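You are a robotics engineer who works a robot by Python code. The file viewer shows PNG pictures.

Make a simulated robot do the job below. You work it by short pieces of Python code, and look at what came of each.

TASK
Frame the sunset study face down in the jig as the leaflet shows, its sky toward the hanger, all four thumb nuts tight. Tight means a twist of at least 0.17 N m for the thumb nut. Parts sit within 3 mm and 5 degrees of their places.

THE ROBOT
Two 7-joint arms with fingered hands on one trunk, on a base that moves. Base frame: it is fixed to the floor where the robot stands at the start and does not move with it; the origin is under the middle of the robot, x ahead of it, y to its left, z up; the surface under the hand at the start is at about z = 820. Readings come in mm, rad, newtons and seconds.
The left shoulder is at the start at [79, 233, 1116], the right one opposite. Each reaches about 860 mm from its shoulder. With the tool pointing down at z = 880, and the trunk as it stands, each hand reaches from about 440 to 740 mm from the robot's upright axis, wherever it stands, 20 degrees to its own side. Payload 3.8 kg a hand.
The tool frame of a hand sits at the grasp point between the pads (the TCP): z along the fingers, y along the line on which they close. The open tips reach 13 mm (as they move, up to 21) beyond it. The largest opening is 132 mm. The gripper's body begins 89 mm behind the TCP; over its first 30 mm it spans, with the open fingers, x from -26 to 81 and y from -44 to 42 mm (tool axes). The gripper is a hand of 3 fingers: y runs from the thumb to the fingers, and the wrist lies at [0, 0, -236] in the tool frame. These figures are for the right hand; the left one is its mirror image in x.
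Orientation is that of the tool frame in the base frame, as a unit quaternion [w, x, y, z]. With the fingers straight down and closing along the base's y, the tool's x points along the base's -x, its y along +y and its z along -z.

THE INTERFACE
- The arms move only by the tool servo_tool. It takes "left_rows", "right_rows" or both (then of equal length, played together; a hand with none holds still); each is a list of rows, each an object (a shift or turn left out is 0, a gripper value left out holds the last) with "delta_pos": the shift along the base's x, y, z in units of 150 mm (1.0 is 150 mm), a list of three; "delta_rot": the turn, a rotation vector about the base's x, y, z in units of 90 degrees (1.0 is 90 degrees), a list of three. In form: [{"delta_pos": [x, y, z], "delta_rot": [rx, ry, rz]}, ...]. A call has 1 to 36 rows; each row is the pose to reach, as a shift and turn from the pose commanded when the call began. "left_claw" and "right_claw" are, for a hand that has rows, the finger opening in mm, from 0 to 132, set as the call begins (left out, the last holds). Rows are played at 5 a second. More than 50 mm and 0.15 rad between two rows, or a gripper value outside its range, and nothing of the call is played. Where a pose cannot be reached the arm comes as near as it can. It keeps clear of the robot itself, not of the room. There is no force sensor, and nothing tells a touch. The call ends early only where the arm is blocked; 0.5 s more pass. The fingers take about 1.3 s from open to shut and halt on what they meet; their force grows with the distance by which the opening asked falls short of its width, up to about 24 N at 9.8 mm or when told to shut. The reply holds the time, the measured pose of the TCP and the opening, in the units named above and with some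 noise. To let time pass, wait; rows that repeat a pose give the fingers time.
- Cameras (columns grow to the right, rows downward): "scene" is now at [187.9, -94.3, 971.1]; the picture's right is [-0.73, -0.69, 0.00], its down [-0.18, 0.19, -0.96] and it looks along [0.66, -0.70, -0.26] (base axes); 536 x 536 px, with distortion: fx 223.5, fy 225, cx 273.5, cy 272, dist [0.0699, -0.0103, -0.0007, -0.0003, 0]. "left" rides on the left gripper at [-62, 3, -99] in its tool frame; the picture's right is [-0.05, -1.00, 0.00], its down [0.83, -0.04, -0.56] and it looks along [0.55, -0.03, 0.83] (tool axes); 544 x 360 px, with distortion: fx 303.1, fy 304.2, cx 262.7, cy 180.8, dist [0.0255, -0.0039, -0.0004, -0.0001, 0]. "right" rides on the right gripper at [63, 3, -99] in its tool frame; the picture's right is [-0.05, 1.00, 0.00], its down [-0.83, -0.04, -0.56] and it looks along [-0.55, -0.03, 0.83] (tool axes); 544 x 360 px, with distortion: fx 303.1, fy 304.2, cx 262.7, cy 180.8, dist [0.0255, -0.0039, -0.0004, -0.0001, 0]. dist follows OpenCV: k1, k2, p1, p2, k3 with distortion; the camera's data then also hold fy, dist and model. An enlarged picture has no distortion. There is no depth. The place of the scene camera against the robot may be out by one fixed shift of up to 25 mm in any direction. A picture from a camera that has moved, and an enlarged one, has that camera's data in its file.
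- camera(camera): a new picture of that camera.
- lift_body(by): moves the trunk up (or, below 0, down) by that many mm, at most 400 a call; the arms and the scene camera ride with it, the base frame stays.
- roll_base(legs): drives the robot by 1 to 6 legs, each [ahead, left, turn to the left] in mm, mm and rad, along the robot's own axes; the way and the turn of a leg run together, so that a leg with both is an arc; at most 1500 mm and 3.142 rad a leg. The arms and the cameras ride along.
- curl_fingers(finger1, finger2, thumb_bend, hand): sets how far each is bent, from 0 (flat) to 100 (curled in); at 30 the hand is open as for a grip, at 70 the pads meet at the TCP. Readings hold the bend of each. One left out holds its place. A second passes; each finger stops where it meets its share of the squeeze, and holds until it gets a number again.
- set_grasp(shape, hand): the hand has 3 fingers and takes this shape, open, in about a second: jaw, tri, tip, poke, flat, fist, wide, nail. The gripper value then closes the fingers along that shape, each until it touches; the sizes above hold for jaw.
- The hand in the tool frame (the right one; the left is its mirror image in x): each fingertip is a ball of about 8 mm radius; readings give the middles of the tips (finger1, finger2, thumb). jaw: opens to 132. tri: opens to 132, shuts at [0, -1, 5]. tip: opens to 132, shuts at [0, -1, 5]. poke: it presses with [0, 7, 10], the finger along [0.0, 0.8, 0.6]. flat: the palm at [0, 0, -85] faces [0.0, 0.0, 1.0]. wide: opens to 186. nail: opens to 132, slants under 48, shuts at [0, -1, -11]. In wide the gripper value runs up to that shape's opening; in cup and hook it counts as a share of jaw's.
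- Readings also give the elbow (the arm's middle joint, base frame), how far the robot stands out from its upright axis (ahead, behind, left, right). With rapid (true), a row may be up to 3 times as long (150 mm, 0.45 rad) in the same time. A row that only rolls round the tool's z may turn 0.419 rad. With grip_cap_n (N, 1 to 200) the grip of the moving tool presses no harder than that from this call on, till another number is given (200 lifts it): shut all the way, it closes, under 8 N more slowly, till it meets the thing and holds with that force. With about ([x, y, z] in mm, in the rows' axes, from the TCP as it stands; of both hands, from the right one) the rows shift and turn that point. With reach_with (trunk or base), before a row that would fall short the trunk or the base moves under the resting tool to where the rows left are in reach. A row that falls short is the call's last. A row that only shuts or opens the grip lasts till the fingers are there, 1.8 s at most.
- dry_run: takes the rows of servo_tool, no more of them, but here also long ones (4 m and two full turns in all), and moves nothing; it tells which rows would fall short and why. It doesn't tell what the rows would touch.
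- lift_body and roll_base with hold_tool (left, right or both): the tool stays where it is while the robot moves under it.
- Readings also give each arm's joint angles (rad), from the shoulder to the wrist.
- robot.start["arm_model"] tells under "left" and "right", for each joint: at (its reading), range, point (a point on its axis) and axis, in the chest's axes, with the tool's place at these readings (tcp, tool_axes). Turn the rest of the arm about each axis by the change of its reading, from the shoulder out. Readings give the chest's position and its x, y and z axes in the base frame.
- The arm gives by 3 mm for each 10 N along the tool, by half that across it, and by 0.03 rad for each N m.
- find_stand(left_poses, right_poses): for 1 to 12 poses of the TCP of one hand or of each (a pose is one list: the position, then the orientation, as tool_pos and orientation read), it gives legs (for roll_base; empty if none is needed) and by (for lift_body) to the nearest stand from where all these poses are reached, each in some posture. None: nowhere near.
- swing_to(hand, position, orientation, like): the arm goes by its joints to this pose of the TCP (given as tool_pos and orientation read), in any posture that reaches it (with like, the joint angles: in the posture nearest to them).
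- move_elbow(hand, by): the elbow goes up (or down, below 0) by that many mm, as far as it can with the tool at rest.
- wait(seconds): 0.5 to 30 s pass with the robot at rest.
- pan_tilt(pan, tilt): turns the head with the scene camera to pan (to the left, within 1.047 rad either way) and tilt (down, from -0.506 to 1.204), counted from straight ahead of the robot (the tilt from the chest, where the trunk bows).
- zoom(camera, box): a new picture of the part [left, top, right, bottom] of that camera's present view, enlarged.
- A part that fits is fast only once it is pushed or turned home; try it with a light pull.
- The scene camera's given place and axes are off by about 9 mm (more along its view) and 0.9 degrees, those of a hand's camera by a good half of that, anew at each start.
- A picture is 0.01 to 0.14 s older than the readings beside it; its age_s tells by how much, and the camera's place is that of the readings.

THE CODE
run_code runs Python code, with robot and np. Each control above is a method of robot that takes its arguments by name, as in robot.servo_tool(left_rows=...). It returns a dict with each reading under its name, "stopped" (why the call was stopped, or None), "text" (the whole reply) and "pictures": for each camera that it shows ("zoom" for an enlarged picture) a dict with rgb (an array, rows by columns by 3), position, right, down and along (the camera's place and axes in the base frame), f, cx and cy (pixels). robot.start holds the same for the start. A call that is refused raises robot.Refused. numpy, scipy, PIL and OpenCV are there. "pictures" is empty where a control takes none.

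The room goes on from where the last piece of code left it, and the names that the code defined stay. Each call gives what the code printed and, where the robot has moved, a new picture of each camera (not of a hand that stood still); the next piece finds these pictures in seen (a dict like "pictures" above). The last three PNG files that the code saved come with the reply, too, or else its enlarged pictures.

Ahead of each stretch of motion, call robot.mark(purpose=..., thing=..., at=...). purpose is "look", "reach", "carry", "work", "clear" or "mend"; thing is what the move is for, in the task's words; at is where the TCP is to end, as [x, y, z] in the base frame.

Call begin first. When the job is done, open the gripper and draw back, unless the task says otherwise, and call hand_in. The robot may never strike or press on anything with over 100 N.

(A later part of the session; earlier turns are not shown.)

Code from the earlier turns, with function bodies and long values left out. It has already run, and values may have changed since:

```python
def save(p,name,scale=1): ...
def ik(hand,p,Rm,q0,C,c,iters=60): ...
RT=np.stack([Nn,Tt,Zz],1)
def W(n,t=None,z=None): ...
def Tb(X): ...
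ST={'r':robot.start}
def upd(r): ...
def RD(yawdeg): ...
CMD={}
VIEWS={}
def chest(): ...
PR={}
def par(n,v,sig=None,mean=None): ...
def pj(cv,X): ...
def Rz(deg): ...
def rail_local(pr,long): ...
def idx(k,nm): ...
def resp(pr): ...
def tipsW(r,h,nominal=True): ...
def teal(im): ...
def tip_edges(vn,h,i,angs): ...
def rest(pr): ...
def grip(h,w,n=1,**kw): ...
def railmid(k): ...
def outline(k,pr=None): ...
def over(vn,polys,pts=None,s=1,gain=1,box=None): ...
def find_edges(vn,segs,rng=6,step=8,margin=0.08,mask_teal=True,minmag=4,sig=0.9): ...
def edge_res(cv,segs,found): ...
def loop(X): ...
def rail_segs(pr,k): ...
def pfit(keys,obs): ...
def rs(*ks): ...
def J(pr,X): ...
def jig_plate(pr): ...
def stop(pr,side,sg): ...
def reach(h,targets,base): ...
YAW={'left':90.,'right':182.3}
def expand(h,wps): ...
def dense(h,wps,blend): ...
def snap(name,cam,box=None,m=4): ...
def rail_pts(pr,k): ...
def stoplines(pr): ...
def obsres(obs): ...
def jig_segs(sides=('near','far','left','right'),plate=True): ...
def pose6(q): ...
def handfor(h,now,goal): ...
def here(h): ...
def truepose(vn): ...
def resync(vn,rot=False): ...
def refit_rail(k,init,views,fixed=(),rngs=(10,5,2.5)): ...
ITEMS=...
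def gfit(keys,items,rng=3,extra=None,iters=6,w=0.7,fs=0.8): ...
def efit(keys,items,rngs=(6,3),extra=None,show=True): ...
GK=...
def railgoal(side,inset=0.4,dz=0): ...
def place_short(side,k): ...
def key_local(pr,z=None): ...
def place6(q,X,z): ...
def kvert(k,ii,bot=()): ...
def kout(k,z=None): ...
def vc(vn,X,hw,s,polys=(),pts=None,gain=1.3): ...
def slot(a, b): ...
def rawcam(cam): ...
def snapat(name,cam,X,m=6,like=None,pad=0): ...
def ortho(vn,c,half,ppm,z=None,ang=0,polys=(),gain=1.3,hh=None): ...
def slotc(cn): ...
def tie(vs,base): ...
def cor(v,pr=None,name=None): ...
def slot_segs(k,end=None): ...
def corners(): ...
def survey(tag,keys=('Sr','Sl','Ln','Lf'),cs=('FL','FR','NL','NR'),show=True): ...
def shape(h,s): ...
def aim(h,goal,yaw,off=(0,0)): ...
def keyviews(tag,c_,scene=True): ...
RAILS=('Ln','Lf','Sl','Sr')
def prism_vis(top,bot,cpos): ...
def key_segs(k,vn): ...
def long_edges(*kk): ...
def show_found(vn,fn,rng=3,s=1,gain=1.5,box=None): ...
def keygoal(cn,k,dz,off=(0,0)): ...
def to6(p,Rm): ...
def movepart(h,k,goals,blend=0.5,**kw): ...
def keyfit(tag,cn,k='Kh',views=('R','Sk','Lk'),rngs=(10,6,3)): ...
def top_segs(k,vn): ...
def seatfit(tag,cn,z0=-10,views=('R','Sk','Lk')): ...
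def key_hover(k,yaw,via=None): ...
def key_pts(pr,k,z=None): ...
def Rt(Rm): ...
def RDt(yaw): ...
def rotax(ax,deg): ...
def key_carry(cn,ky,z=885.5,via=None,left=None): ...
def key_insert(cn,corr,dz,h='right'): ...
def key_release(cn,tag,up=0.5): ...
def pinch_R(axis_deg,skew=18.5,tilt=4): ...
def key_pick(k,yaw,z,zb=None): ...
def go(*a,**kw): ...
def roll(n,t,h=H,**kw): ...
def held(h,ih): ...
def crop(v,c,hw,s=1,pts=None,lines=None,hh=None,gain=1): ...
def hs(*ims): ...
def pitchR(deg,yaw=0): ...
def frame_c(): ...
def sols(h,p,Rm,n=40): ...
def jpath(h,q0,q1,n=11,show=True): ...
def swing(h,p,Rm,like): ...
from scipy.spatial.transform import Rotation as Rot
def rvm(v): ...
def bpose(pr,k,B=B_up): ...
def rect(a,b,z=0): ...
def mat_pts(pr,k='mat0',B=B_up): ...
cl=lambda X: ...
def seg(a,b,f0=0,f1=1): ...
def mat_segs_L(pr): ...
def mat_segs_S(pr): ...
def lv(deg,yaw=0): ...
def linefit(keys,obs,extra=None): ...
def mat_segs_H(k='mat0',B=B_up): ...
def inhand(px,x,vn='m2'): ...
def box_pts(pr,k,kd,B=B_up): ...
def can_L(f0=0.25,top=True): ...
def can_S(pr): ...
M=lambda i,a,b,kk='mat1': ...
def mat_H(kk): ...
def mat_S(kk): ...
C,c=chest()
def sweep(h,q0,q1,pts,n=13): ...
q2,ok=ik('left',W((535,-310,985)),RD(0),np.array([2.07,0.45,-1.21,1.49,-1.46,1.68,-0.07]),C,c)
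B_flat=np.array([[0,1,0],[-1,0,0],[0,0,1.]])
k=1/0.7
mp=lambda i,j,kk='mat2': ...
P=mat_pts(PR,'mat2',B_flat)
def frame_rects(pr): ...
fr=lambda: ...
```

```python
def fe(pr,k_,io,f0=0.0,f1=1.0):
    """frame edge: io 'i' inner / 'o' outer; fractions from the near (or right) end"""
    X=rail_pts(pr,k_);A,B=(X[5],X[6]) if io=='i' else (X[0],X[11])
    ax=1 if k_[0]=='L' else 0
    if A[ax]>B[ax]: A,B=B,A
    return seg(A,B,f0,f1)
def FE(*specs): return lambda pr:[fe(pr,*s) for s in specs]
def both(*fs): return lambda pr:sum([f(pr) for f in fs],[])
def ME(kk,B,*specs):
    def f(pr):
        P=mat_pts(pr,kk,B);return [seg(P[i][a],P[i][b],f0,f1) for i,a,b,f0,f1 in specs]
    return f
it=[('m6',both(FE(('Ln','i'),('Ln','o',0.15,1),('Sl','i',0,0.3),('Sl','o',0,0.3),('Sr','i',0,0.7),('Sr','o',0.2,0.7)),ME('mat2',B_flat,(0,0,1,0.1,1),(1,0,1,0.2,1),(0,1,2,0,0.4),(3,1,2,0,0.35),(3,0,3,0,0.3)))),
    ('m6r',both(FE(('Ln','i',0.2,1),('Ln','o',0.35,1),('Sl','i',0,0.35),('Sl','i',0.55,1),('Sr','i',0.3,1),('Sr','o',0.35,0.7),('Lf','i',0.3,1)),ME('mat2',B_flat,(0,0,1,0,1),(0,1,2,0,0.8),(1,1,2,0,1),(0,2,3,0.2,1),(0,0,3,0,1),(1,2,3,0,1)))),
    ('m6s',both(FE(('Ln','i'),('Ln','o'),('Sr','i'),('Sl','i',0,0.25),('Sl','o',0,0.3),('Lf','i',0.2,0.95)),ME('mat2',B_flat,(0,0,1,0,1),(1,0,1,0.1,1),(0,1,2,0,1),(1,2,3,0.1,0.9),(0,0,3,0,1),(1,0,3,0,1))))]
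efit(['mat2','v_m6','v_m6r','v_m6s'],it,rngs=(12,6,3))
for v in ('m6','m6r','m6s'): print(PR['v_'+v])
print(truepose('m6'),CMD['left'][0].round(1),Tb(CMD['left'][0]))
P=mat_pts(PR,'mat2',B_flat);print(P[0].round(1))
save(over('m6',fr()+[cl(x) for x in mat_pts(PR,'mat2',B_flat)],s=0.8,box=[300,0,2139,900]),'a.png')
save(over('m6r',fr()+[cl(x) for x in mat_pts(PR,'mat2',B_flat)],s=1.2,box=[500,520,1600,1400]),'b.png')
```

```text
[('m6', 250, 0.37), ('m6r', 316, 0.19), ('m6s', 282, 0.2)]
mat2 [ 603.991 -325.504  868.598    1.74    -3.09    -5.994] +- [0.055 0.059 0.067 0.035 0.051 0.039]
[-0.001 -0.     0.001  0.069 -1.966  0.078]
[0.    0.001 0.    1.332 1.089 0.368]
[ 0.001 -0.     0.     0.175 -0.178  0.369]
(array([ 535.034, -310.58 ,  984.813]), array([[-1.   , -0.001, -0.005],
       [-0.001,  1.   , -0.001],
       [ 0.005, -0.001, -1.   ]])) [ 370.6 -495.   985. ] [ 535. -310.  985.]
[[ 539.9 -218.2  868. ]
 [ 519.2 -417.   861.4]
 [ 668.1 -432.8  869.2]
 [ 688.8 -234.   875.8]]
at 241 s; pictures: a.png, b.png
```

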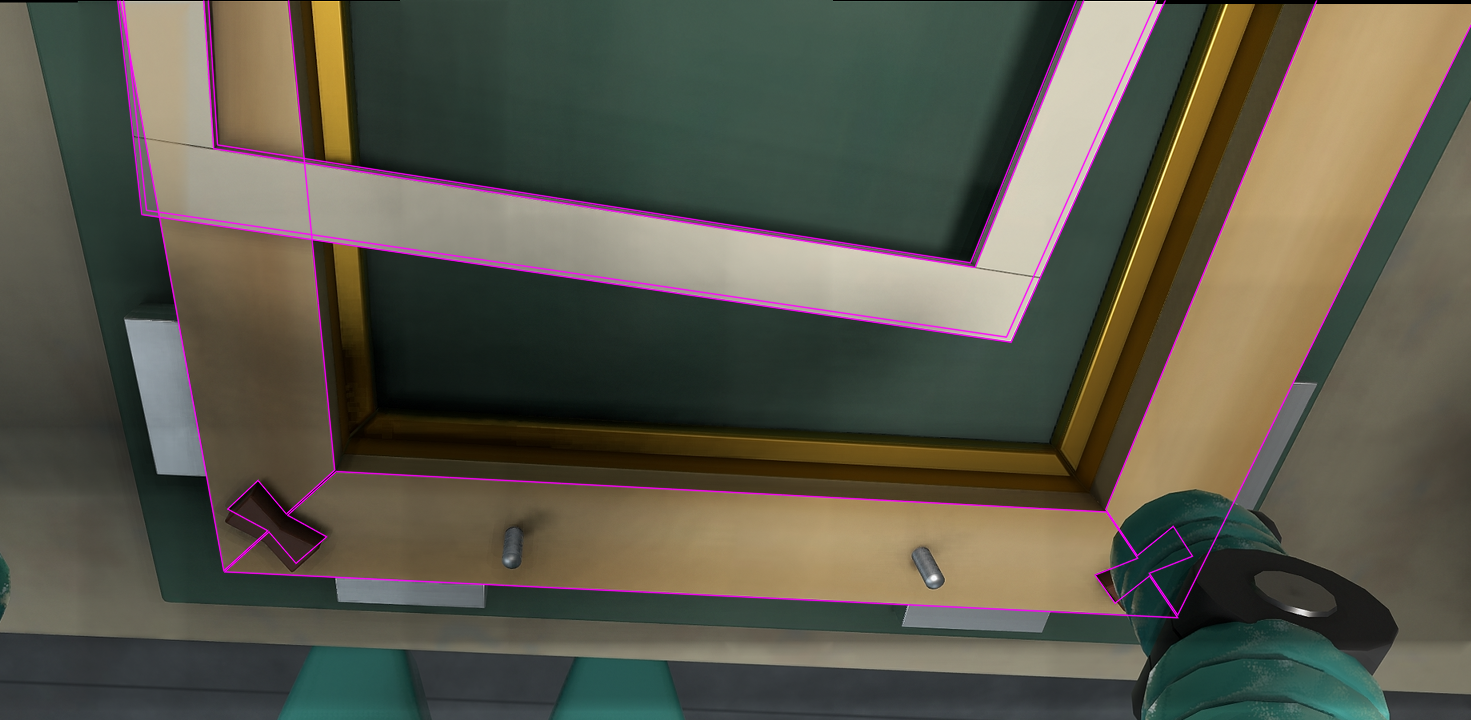

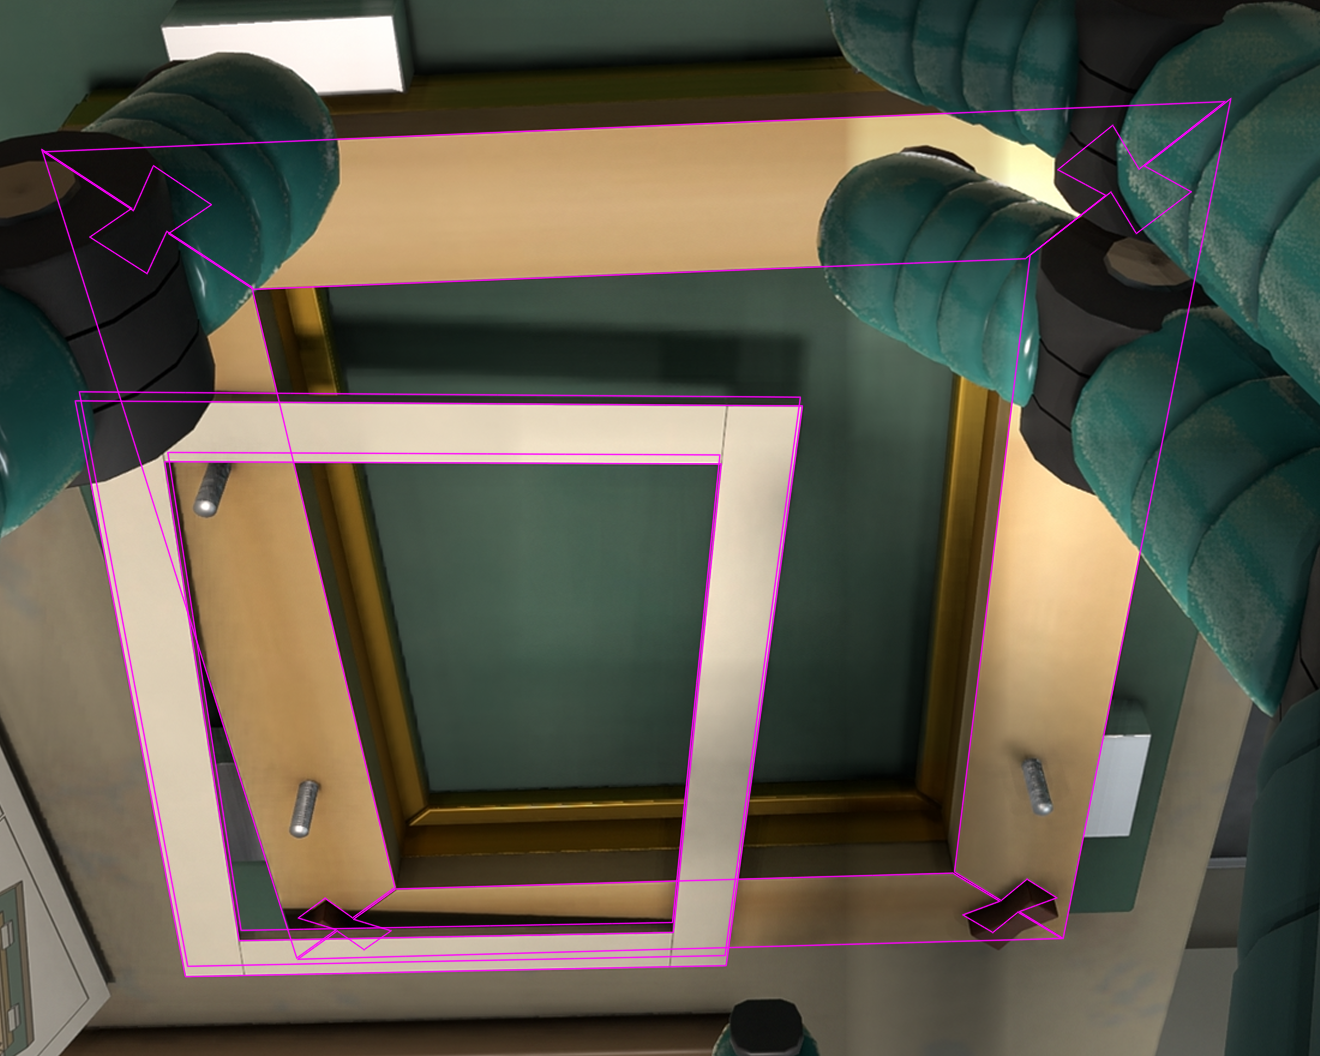

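```python
c,R=bpose(PR,'mat2',B_flat)
Rh=R@B_flat.T@RDt(90)
pt=c+R@np.array([15,0,-3.5])
print(pt,Rh.round(3))
robot.mark(purpose='mend',thing='mat',at=[float(x) for x in W(pt)])
go(left=[(pt-Rh[:,2]*45,RT@Rh,16),(pt-Rh[:,2]*12,RT@Rh,12),(pt,RT@Rh,6)],lc=168)
snap('m7','left');snap('m7s','scene');snap('m7r','right')
save(VIEWS['m7']['rgb'],'a.png',0.7);save(crop(VIEWS['m7s'],(1000,950),550,1.3,hh=380),'b.png')
```

```text
[ 602.631 -340.319  864.608] [[-0.104 -0.993  0.055]
 [-0.994  0.105  0.027]
 [-0.033 -0.052 -0.998]]
left pos [ 602.301 -341.552  864.2  ] yaw 83.87 z-axis [  5.2   2.6 -99.8] err [-0.331 -1.233 -0.408] [-0.061  0.208 -0.087] grip 168.0 wide 
   tips [[-12.6, 92.3, -6.1], [11.7, 92.2, -5.7], [-0.1, -93.3, -7.8]] q [1.955, 0.417, -1.354, 1.382, -1.614, 1.529, 1.281] elbow [ 505.  -63. 1117.]
t 245.2 base [ 104.818 -266.002] head -0.003 chest z 1108.2 stopped None
at 245 s; pictures: scene, left, a.png, b.png
```

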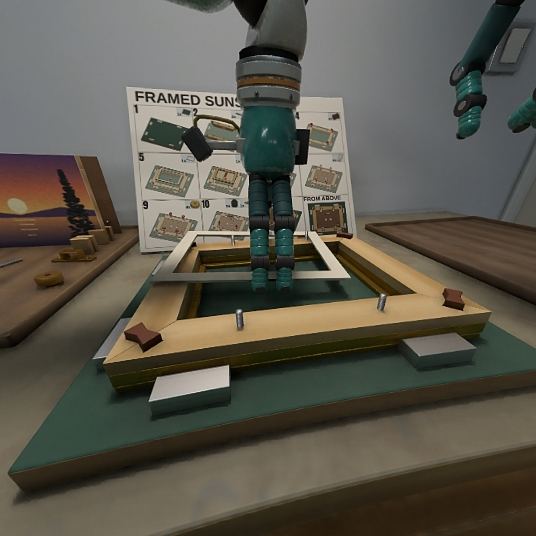

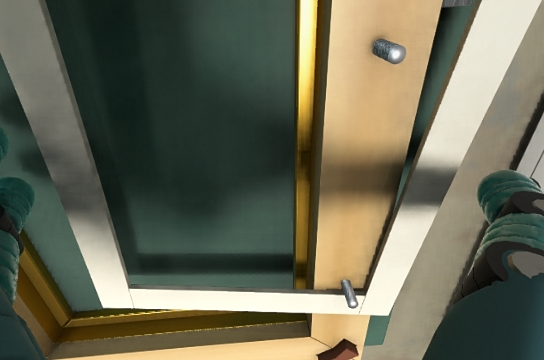

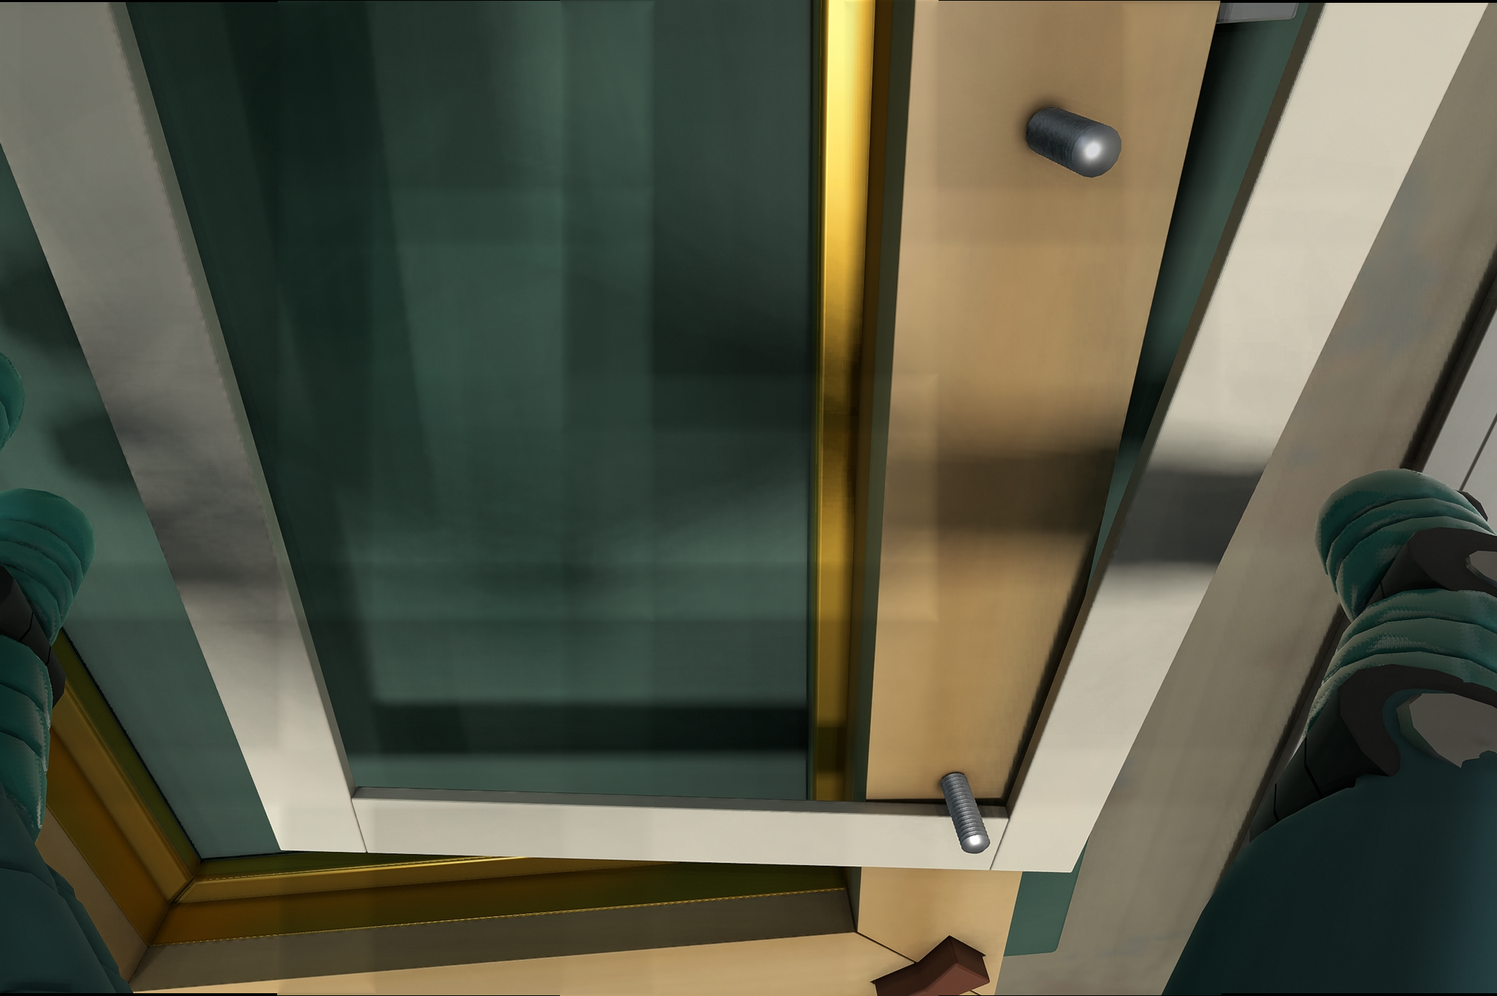

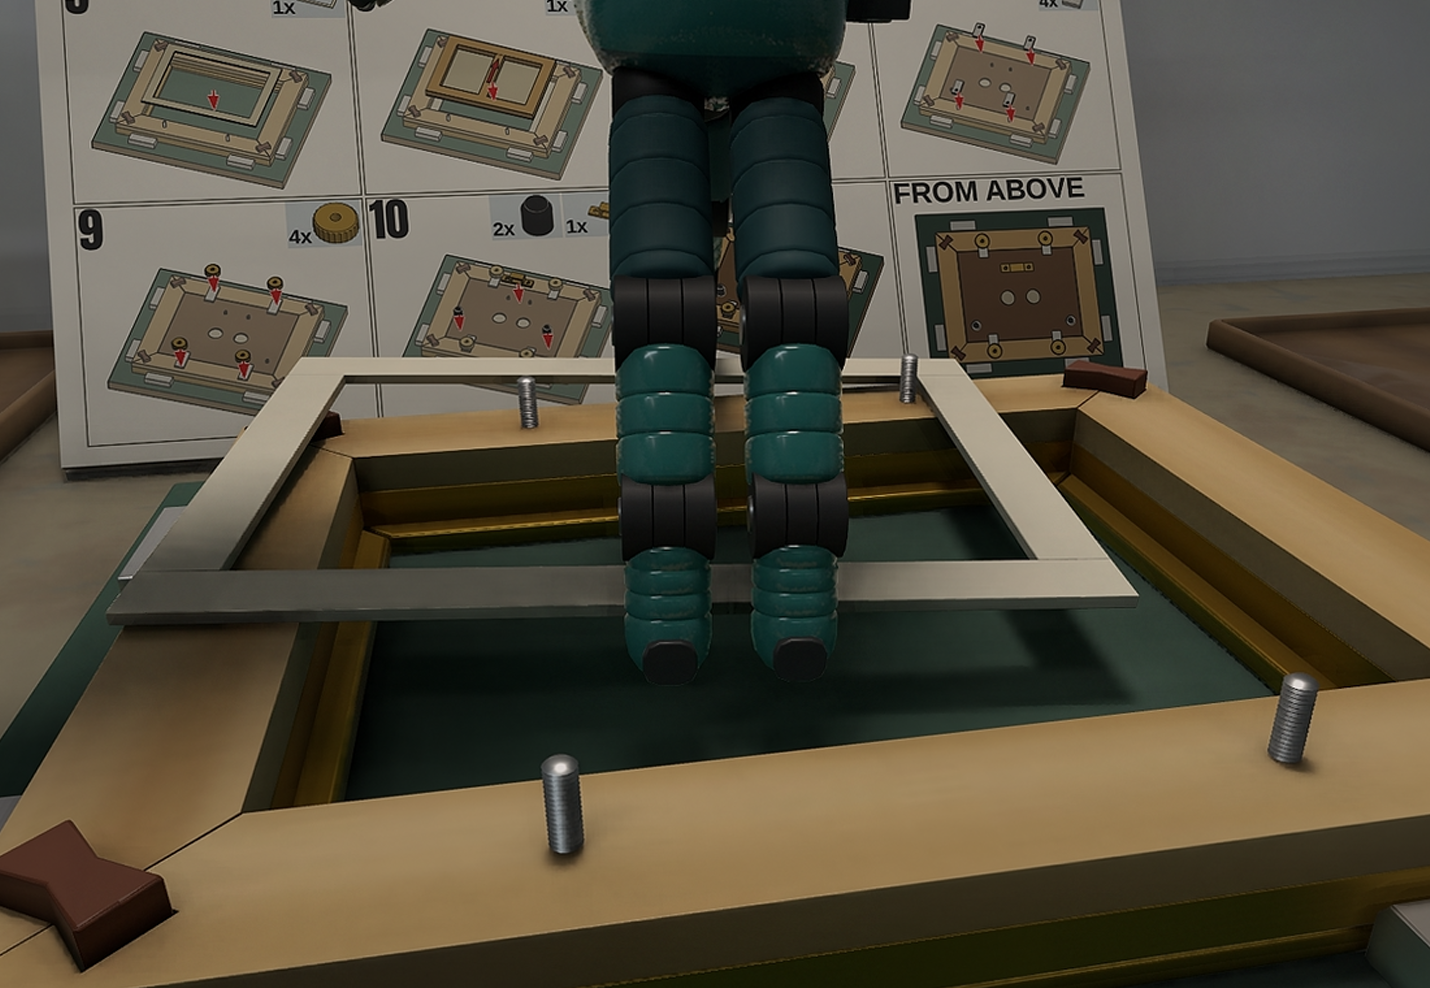

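```python
it7=[('m7',both(FE(('Lf','i',0.2,0.8),('Lf','o',0.55,0.8),('Sr','i',0.05,0.95)),ME('mat2',B_flat,(0,0,1,0.3,1),(1,0,1,0.2,1),(0,1,2,0,1),(1,1,2,0,0.85),(0,2,3,0,0.75),(1,2,3,0,0.8))))]
efit(['v_m7'],it7,rngs=(16,8,4))
p,Rm=truepose('m7');print(p,PR['v_m7'])
c,R=bpose(PR,'mat2',B_flat);print('mat in hand',Rm.T@(c-p),(Rm.T@R).round(4))
save(over('m7',fr()+[cl(x) for x in mat_pts(PR,'mat2',B_flat)],s=0.7),'a.png')
```

```text
[('m7', 222, 0.47)]
[ 602.816 -341.386  863.197] [-0.001 -0.003  0.001  0.828 -0.871  0.775]
mat in hand [-16.073   0.317  -4.937] [[ 1.    -0.004  0.003]
 [-0.004 -1.     0.005]
 [ 0.003 -0.005 -1.   ]]
at 245 s; pictures: a.png
```

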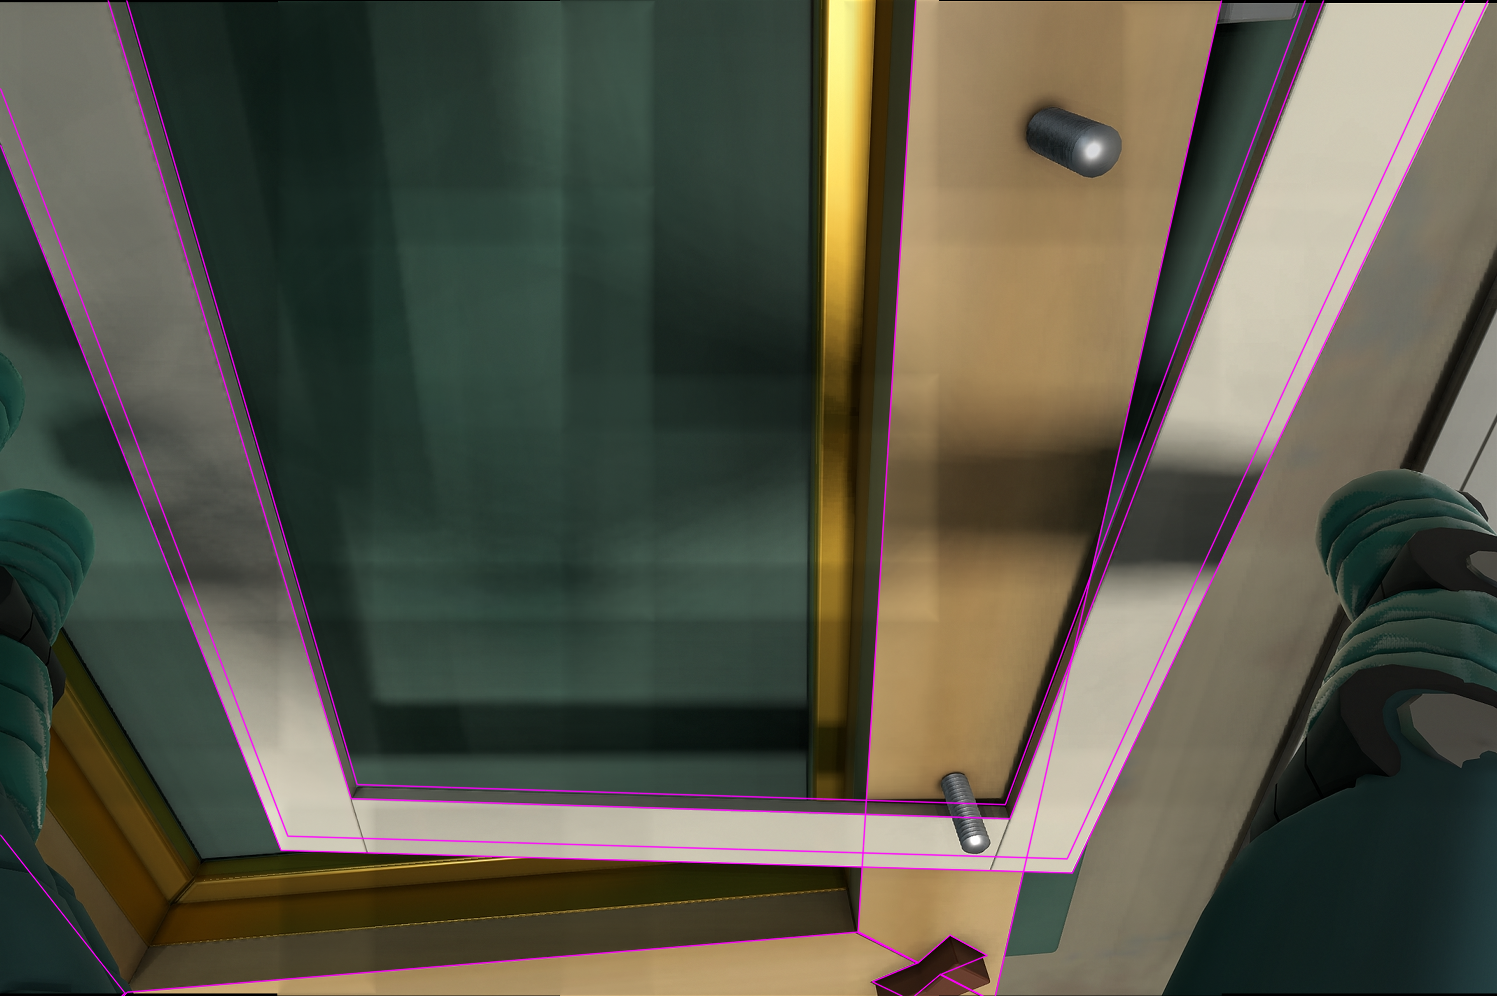

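```python
grip('left',135,3,grip_cap_n=12)
snap('m8','left')
p0=Tb(CMD['left'][0])
robot.mark(purpose='carry',thing='mat',at=[float(x) for x in W(p0+[0,0,28])])
go(left=[(p0+[0,0,8],None,3),(p0+[0,0,28],None,7)])
snap('m9','left');snap('m9s','scene');snap('m9r','right')
save(VIEWS['m9']['rgb'],'a.png',0.7);save(crop(VIEWS['m9s'],(1000,950),550,1.3,hh=380),'b.png')
```

```text
left pos [ 603.088 -341.869  865.1  ] yaw 84.03 z-axis [  5.6   2.6 -99.8] err [ 0.457 -1.55   0.492] [-0.109 -0.048  0.066] grip 148.0 wide 
   tips [[-10.7, 81.3, -0.6], [12.4, 82.2, 1.2], [0.2, -81.7, -0.3]] q [1.957, 0.419, -1.353, 1.382, -1.614, 1.529, 1.283] elbow [ 503.  -64. 1119.]
t 246.6 base [ 104.818 -266.002] head -0.003 chest z 1108.2 stopped None
left pos [ 601.489 -340.159  893.2  ] yaw 83.87 z-axis [  5.5   2.7 -99.8] err [-1.142  0.16   0.592] [-0.037  0.048 -0.088] grip 146.6 wide 
   tips [[-12.0, 81.5, 1.2], [12.4, 82.2, 1.2], [0.2, -81.7, -0.3]] q [1.995, 0.435, -1.325, 1.389, -1.58, 1.569, 1.279] elbow [ 505.  -59. 1133.]
t 248.6 base [ 104.818 -266.002] head -0.003 chest z 1108.2 stopped None
at 249 s; pictures: scene, left, a.png, b.png
```

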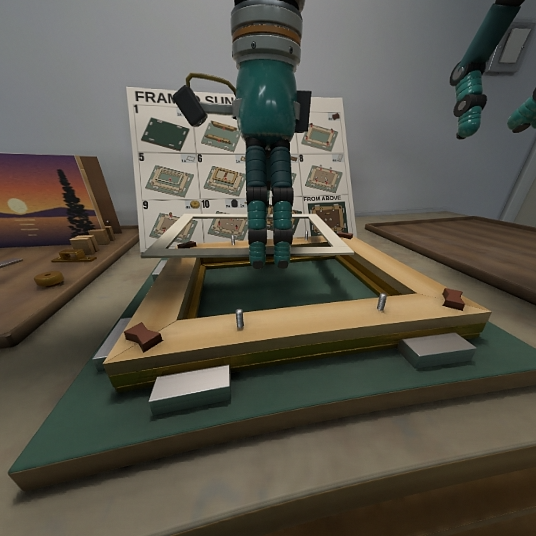

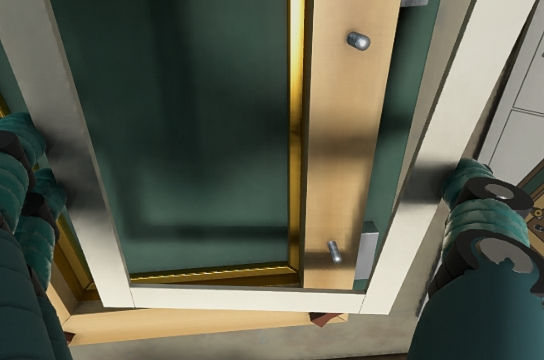

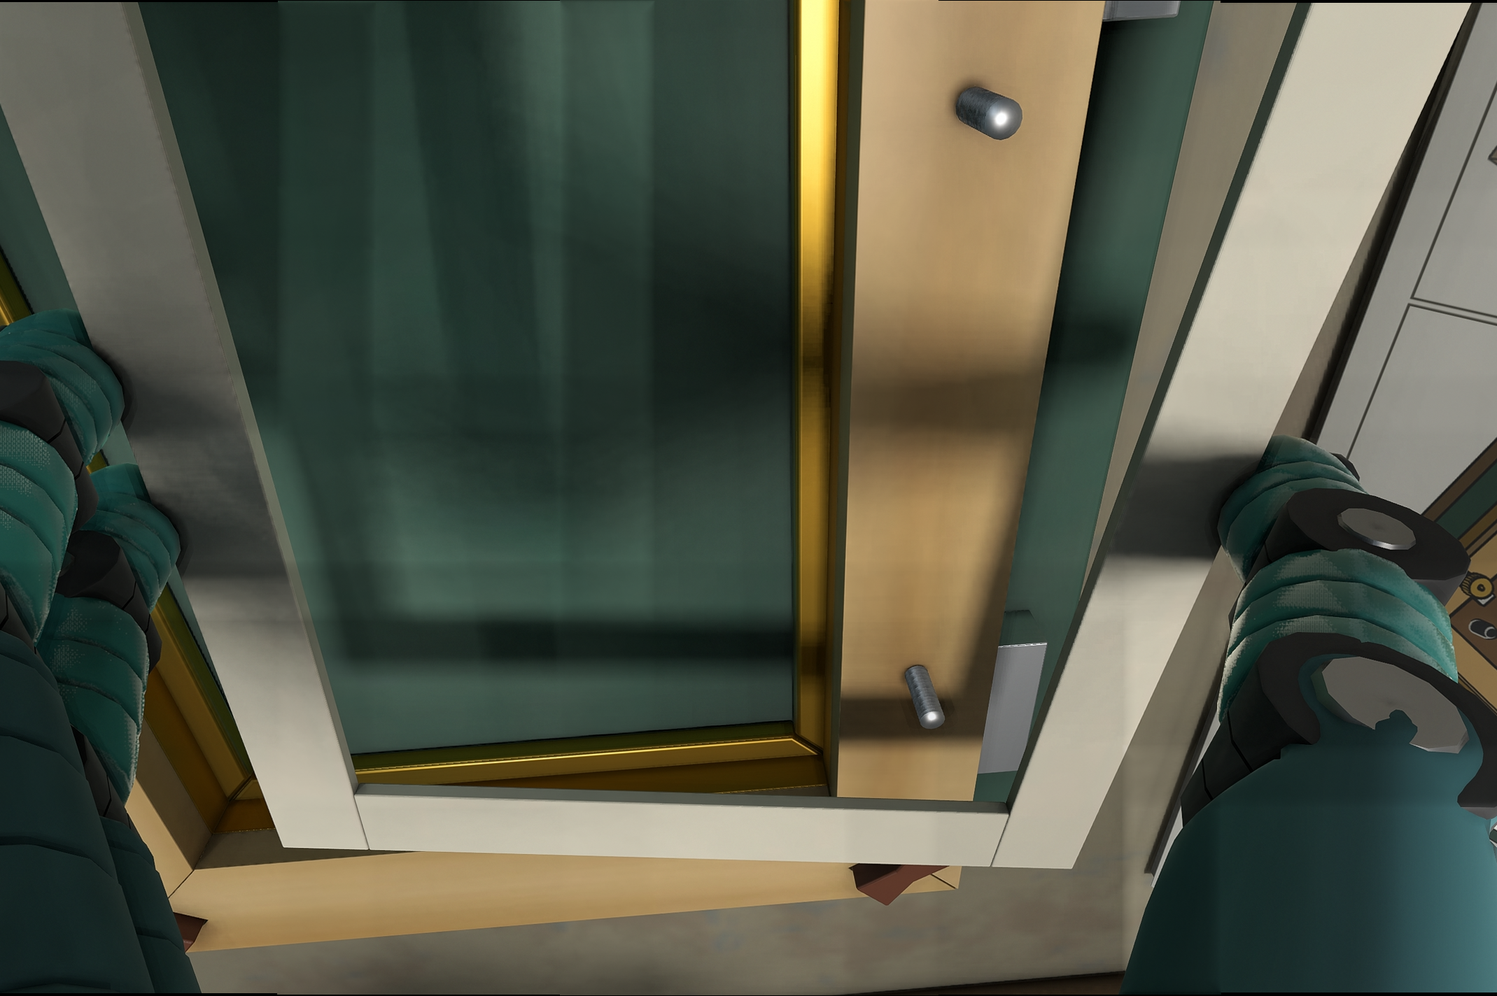

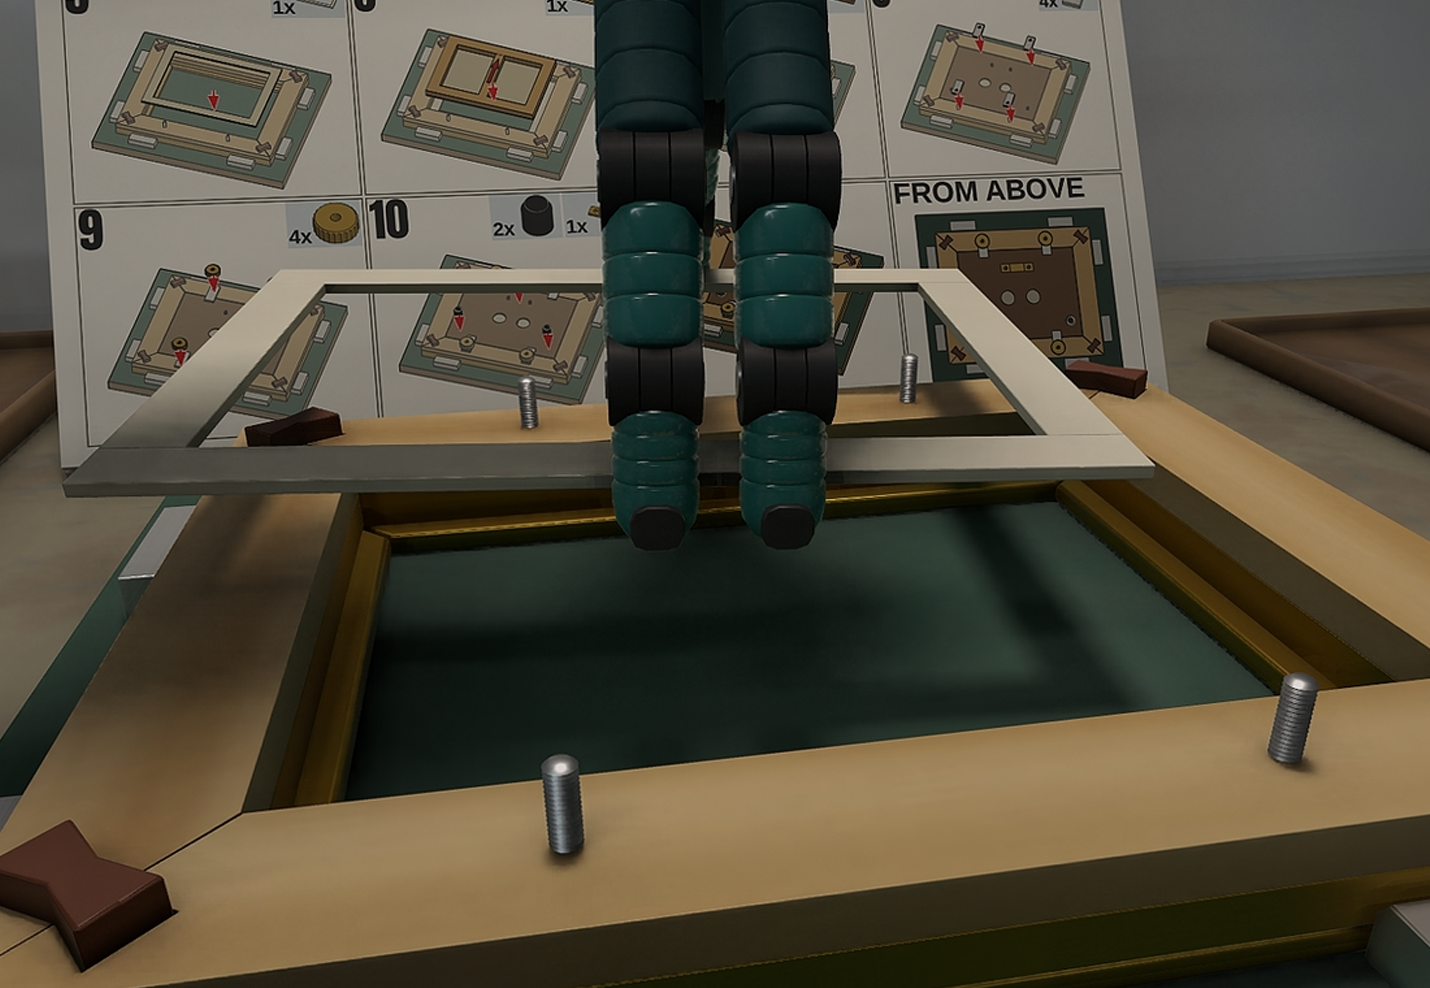

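```python
def seth(h,k,B,vn,kn):
    """store in-hand pose from fitted view"""
    p,Rm=truepose(vn);c,R=bpose(PR,k,B);HELD[kn]=(Rm.T@(c-p),Rm.T@R);return HELD[kn]
HELD={}
def guess(kn,k,B,vn,sig=[3,3,3,3,3,3]):
    p,Rm=truepose(vn);c=p+Rm@HELD[kn][0];R=Rm@HELD[kn][1]
    par(k,np.r_[c,np.degrees(Rot.from_matrix(R@B.T).as_rotvec())],sig)
seth('left','mat2',B_flat,'m7','mat')
guess('mat','mat3',B_flat,'m9')
matL=lambda kk:ME(kk,B_flat,(0,0,1,0.3,0.5),(0,0,1,0.72,1),(1,0,1,0.2,1),(0,1,2,0,1),(1,1,2,0,1),(0,2,3,0,0.35),(0,2,3,0.5,0.75),(1,2,3,0,0.8))
efit(['mat3','v_m9'],[('m9',both(FE(('Lf','i',0.2,0.8),('Lf','o',0.3,0.8),('Sr','o',0.1,0.8)),matL('mat3')))],rngs=(14,7,3))
print(seth('left','mat3',B_flat,'m9','mat'))
fc,fa=frame_c();print(fc,fa)
th=19
def matgoal(dz,th=19,gap=0.5):
    R=Rz(fa)@rotax([1,0,0],-th)@B_flat
    low=np.array([0,100.9-gap-3*np.sin(np.radians(th)),0])@Rz(fa).T+[fc[0],fc[1],844.4+dz]    # low bottom edge
    return low-R@np.array([-100,0,-3]),R
def hand_for(kn,c,R):
    Rm=R@HELD[kn][1].T;return c-Rm@HELD[kn][0],Rm
c,R=matgoal(23);print((rect(100,75)@R.T+c).round(1))
p,Rm=hand_for('mat',c,R);print(p,Rm.round(3))
robot.mark(purpose='carry',thing='mat',at=[float(x) for x in W(p)])
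go(left=[(p+[0,0,6],RT@Rm,8),(p,RT@Rm,4)])
snap('m10','left');snap('m10s','scene');snap('m10r','right')
for v in ('m10s','m10r'): PR['v_'+v]=PR['v_'+v.replace('10','6')].copy()
guess('mat','mat4',B_flat,'m10')
P=[cl(x) for x in mat_pts(PR,'mat4',B_flat)]
save(over('m10',fr()+P,s=0.7),'a.png');save(over('m10s',fr()+P,s=1.1,box=[350,650,1750,1450]),'b.png');save(over('m10r',fr()+P,s=1.1,box=[500,520,1600,1420]),'c.png')
```

```text
[('m9', 139, 0.24)]
mat3 [ 599.676 -326.372  901.395    4.199   -3.422   -4.104] +- [0.142 0.569 0.202 0.095 0.125 0.066]
(array([-15.334,   2.939,  -7.664]), array([[ 0.998, -0.034,  0.047],
       [-0.035, -0.999,  0.004],
       [ 0.047, -0.005, -0.999]]))
[ 552.719 -354.142  863.988] -0.3396593419382156
[[ 478.3 -253.3  870.2]
 [ 477.2 -442.4  935.4]
 [ 627.2 -443.3  935.4]
 [ 628.3 -254.2  870.2]]
[ 555.021 -365.478  901.355] [[-0.04  -0.999 -0.008]
 [-0.928  0.04  -0.369]
 [ 0.369 -0.008 -0.929]]
left pos [ 554.695 -366.305  901.7  ] yaw 87.50 z-axis [ -1.3 -37.3 -92.8] err [-0.326 -0.827  0.345] [-0.258  0.234 -0.218] grip 146.4 wide 
   tips [[-12.0, 81.5, 1.2], [12.0, 81.8, 1.2], [0.2, -81.7, -0.3]] q [1.812, 0.621, -1.168, 1.723, -1.583, 1.286, 1.435] elbow [ 501.   14. 1095.]
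t 250.8 base [ 104.818 -266.002] head -0.003 chest z 1108.2 stopped None
at 251 s; pictures: scene, left, a.png, b.png, c.png
```

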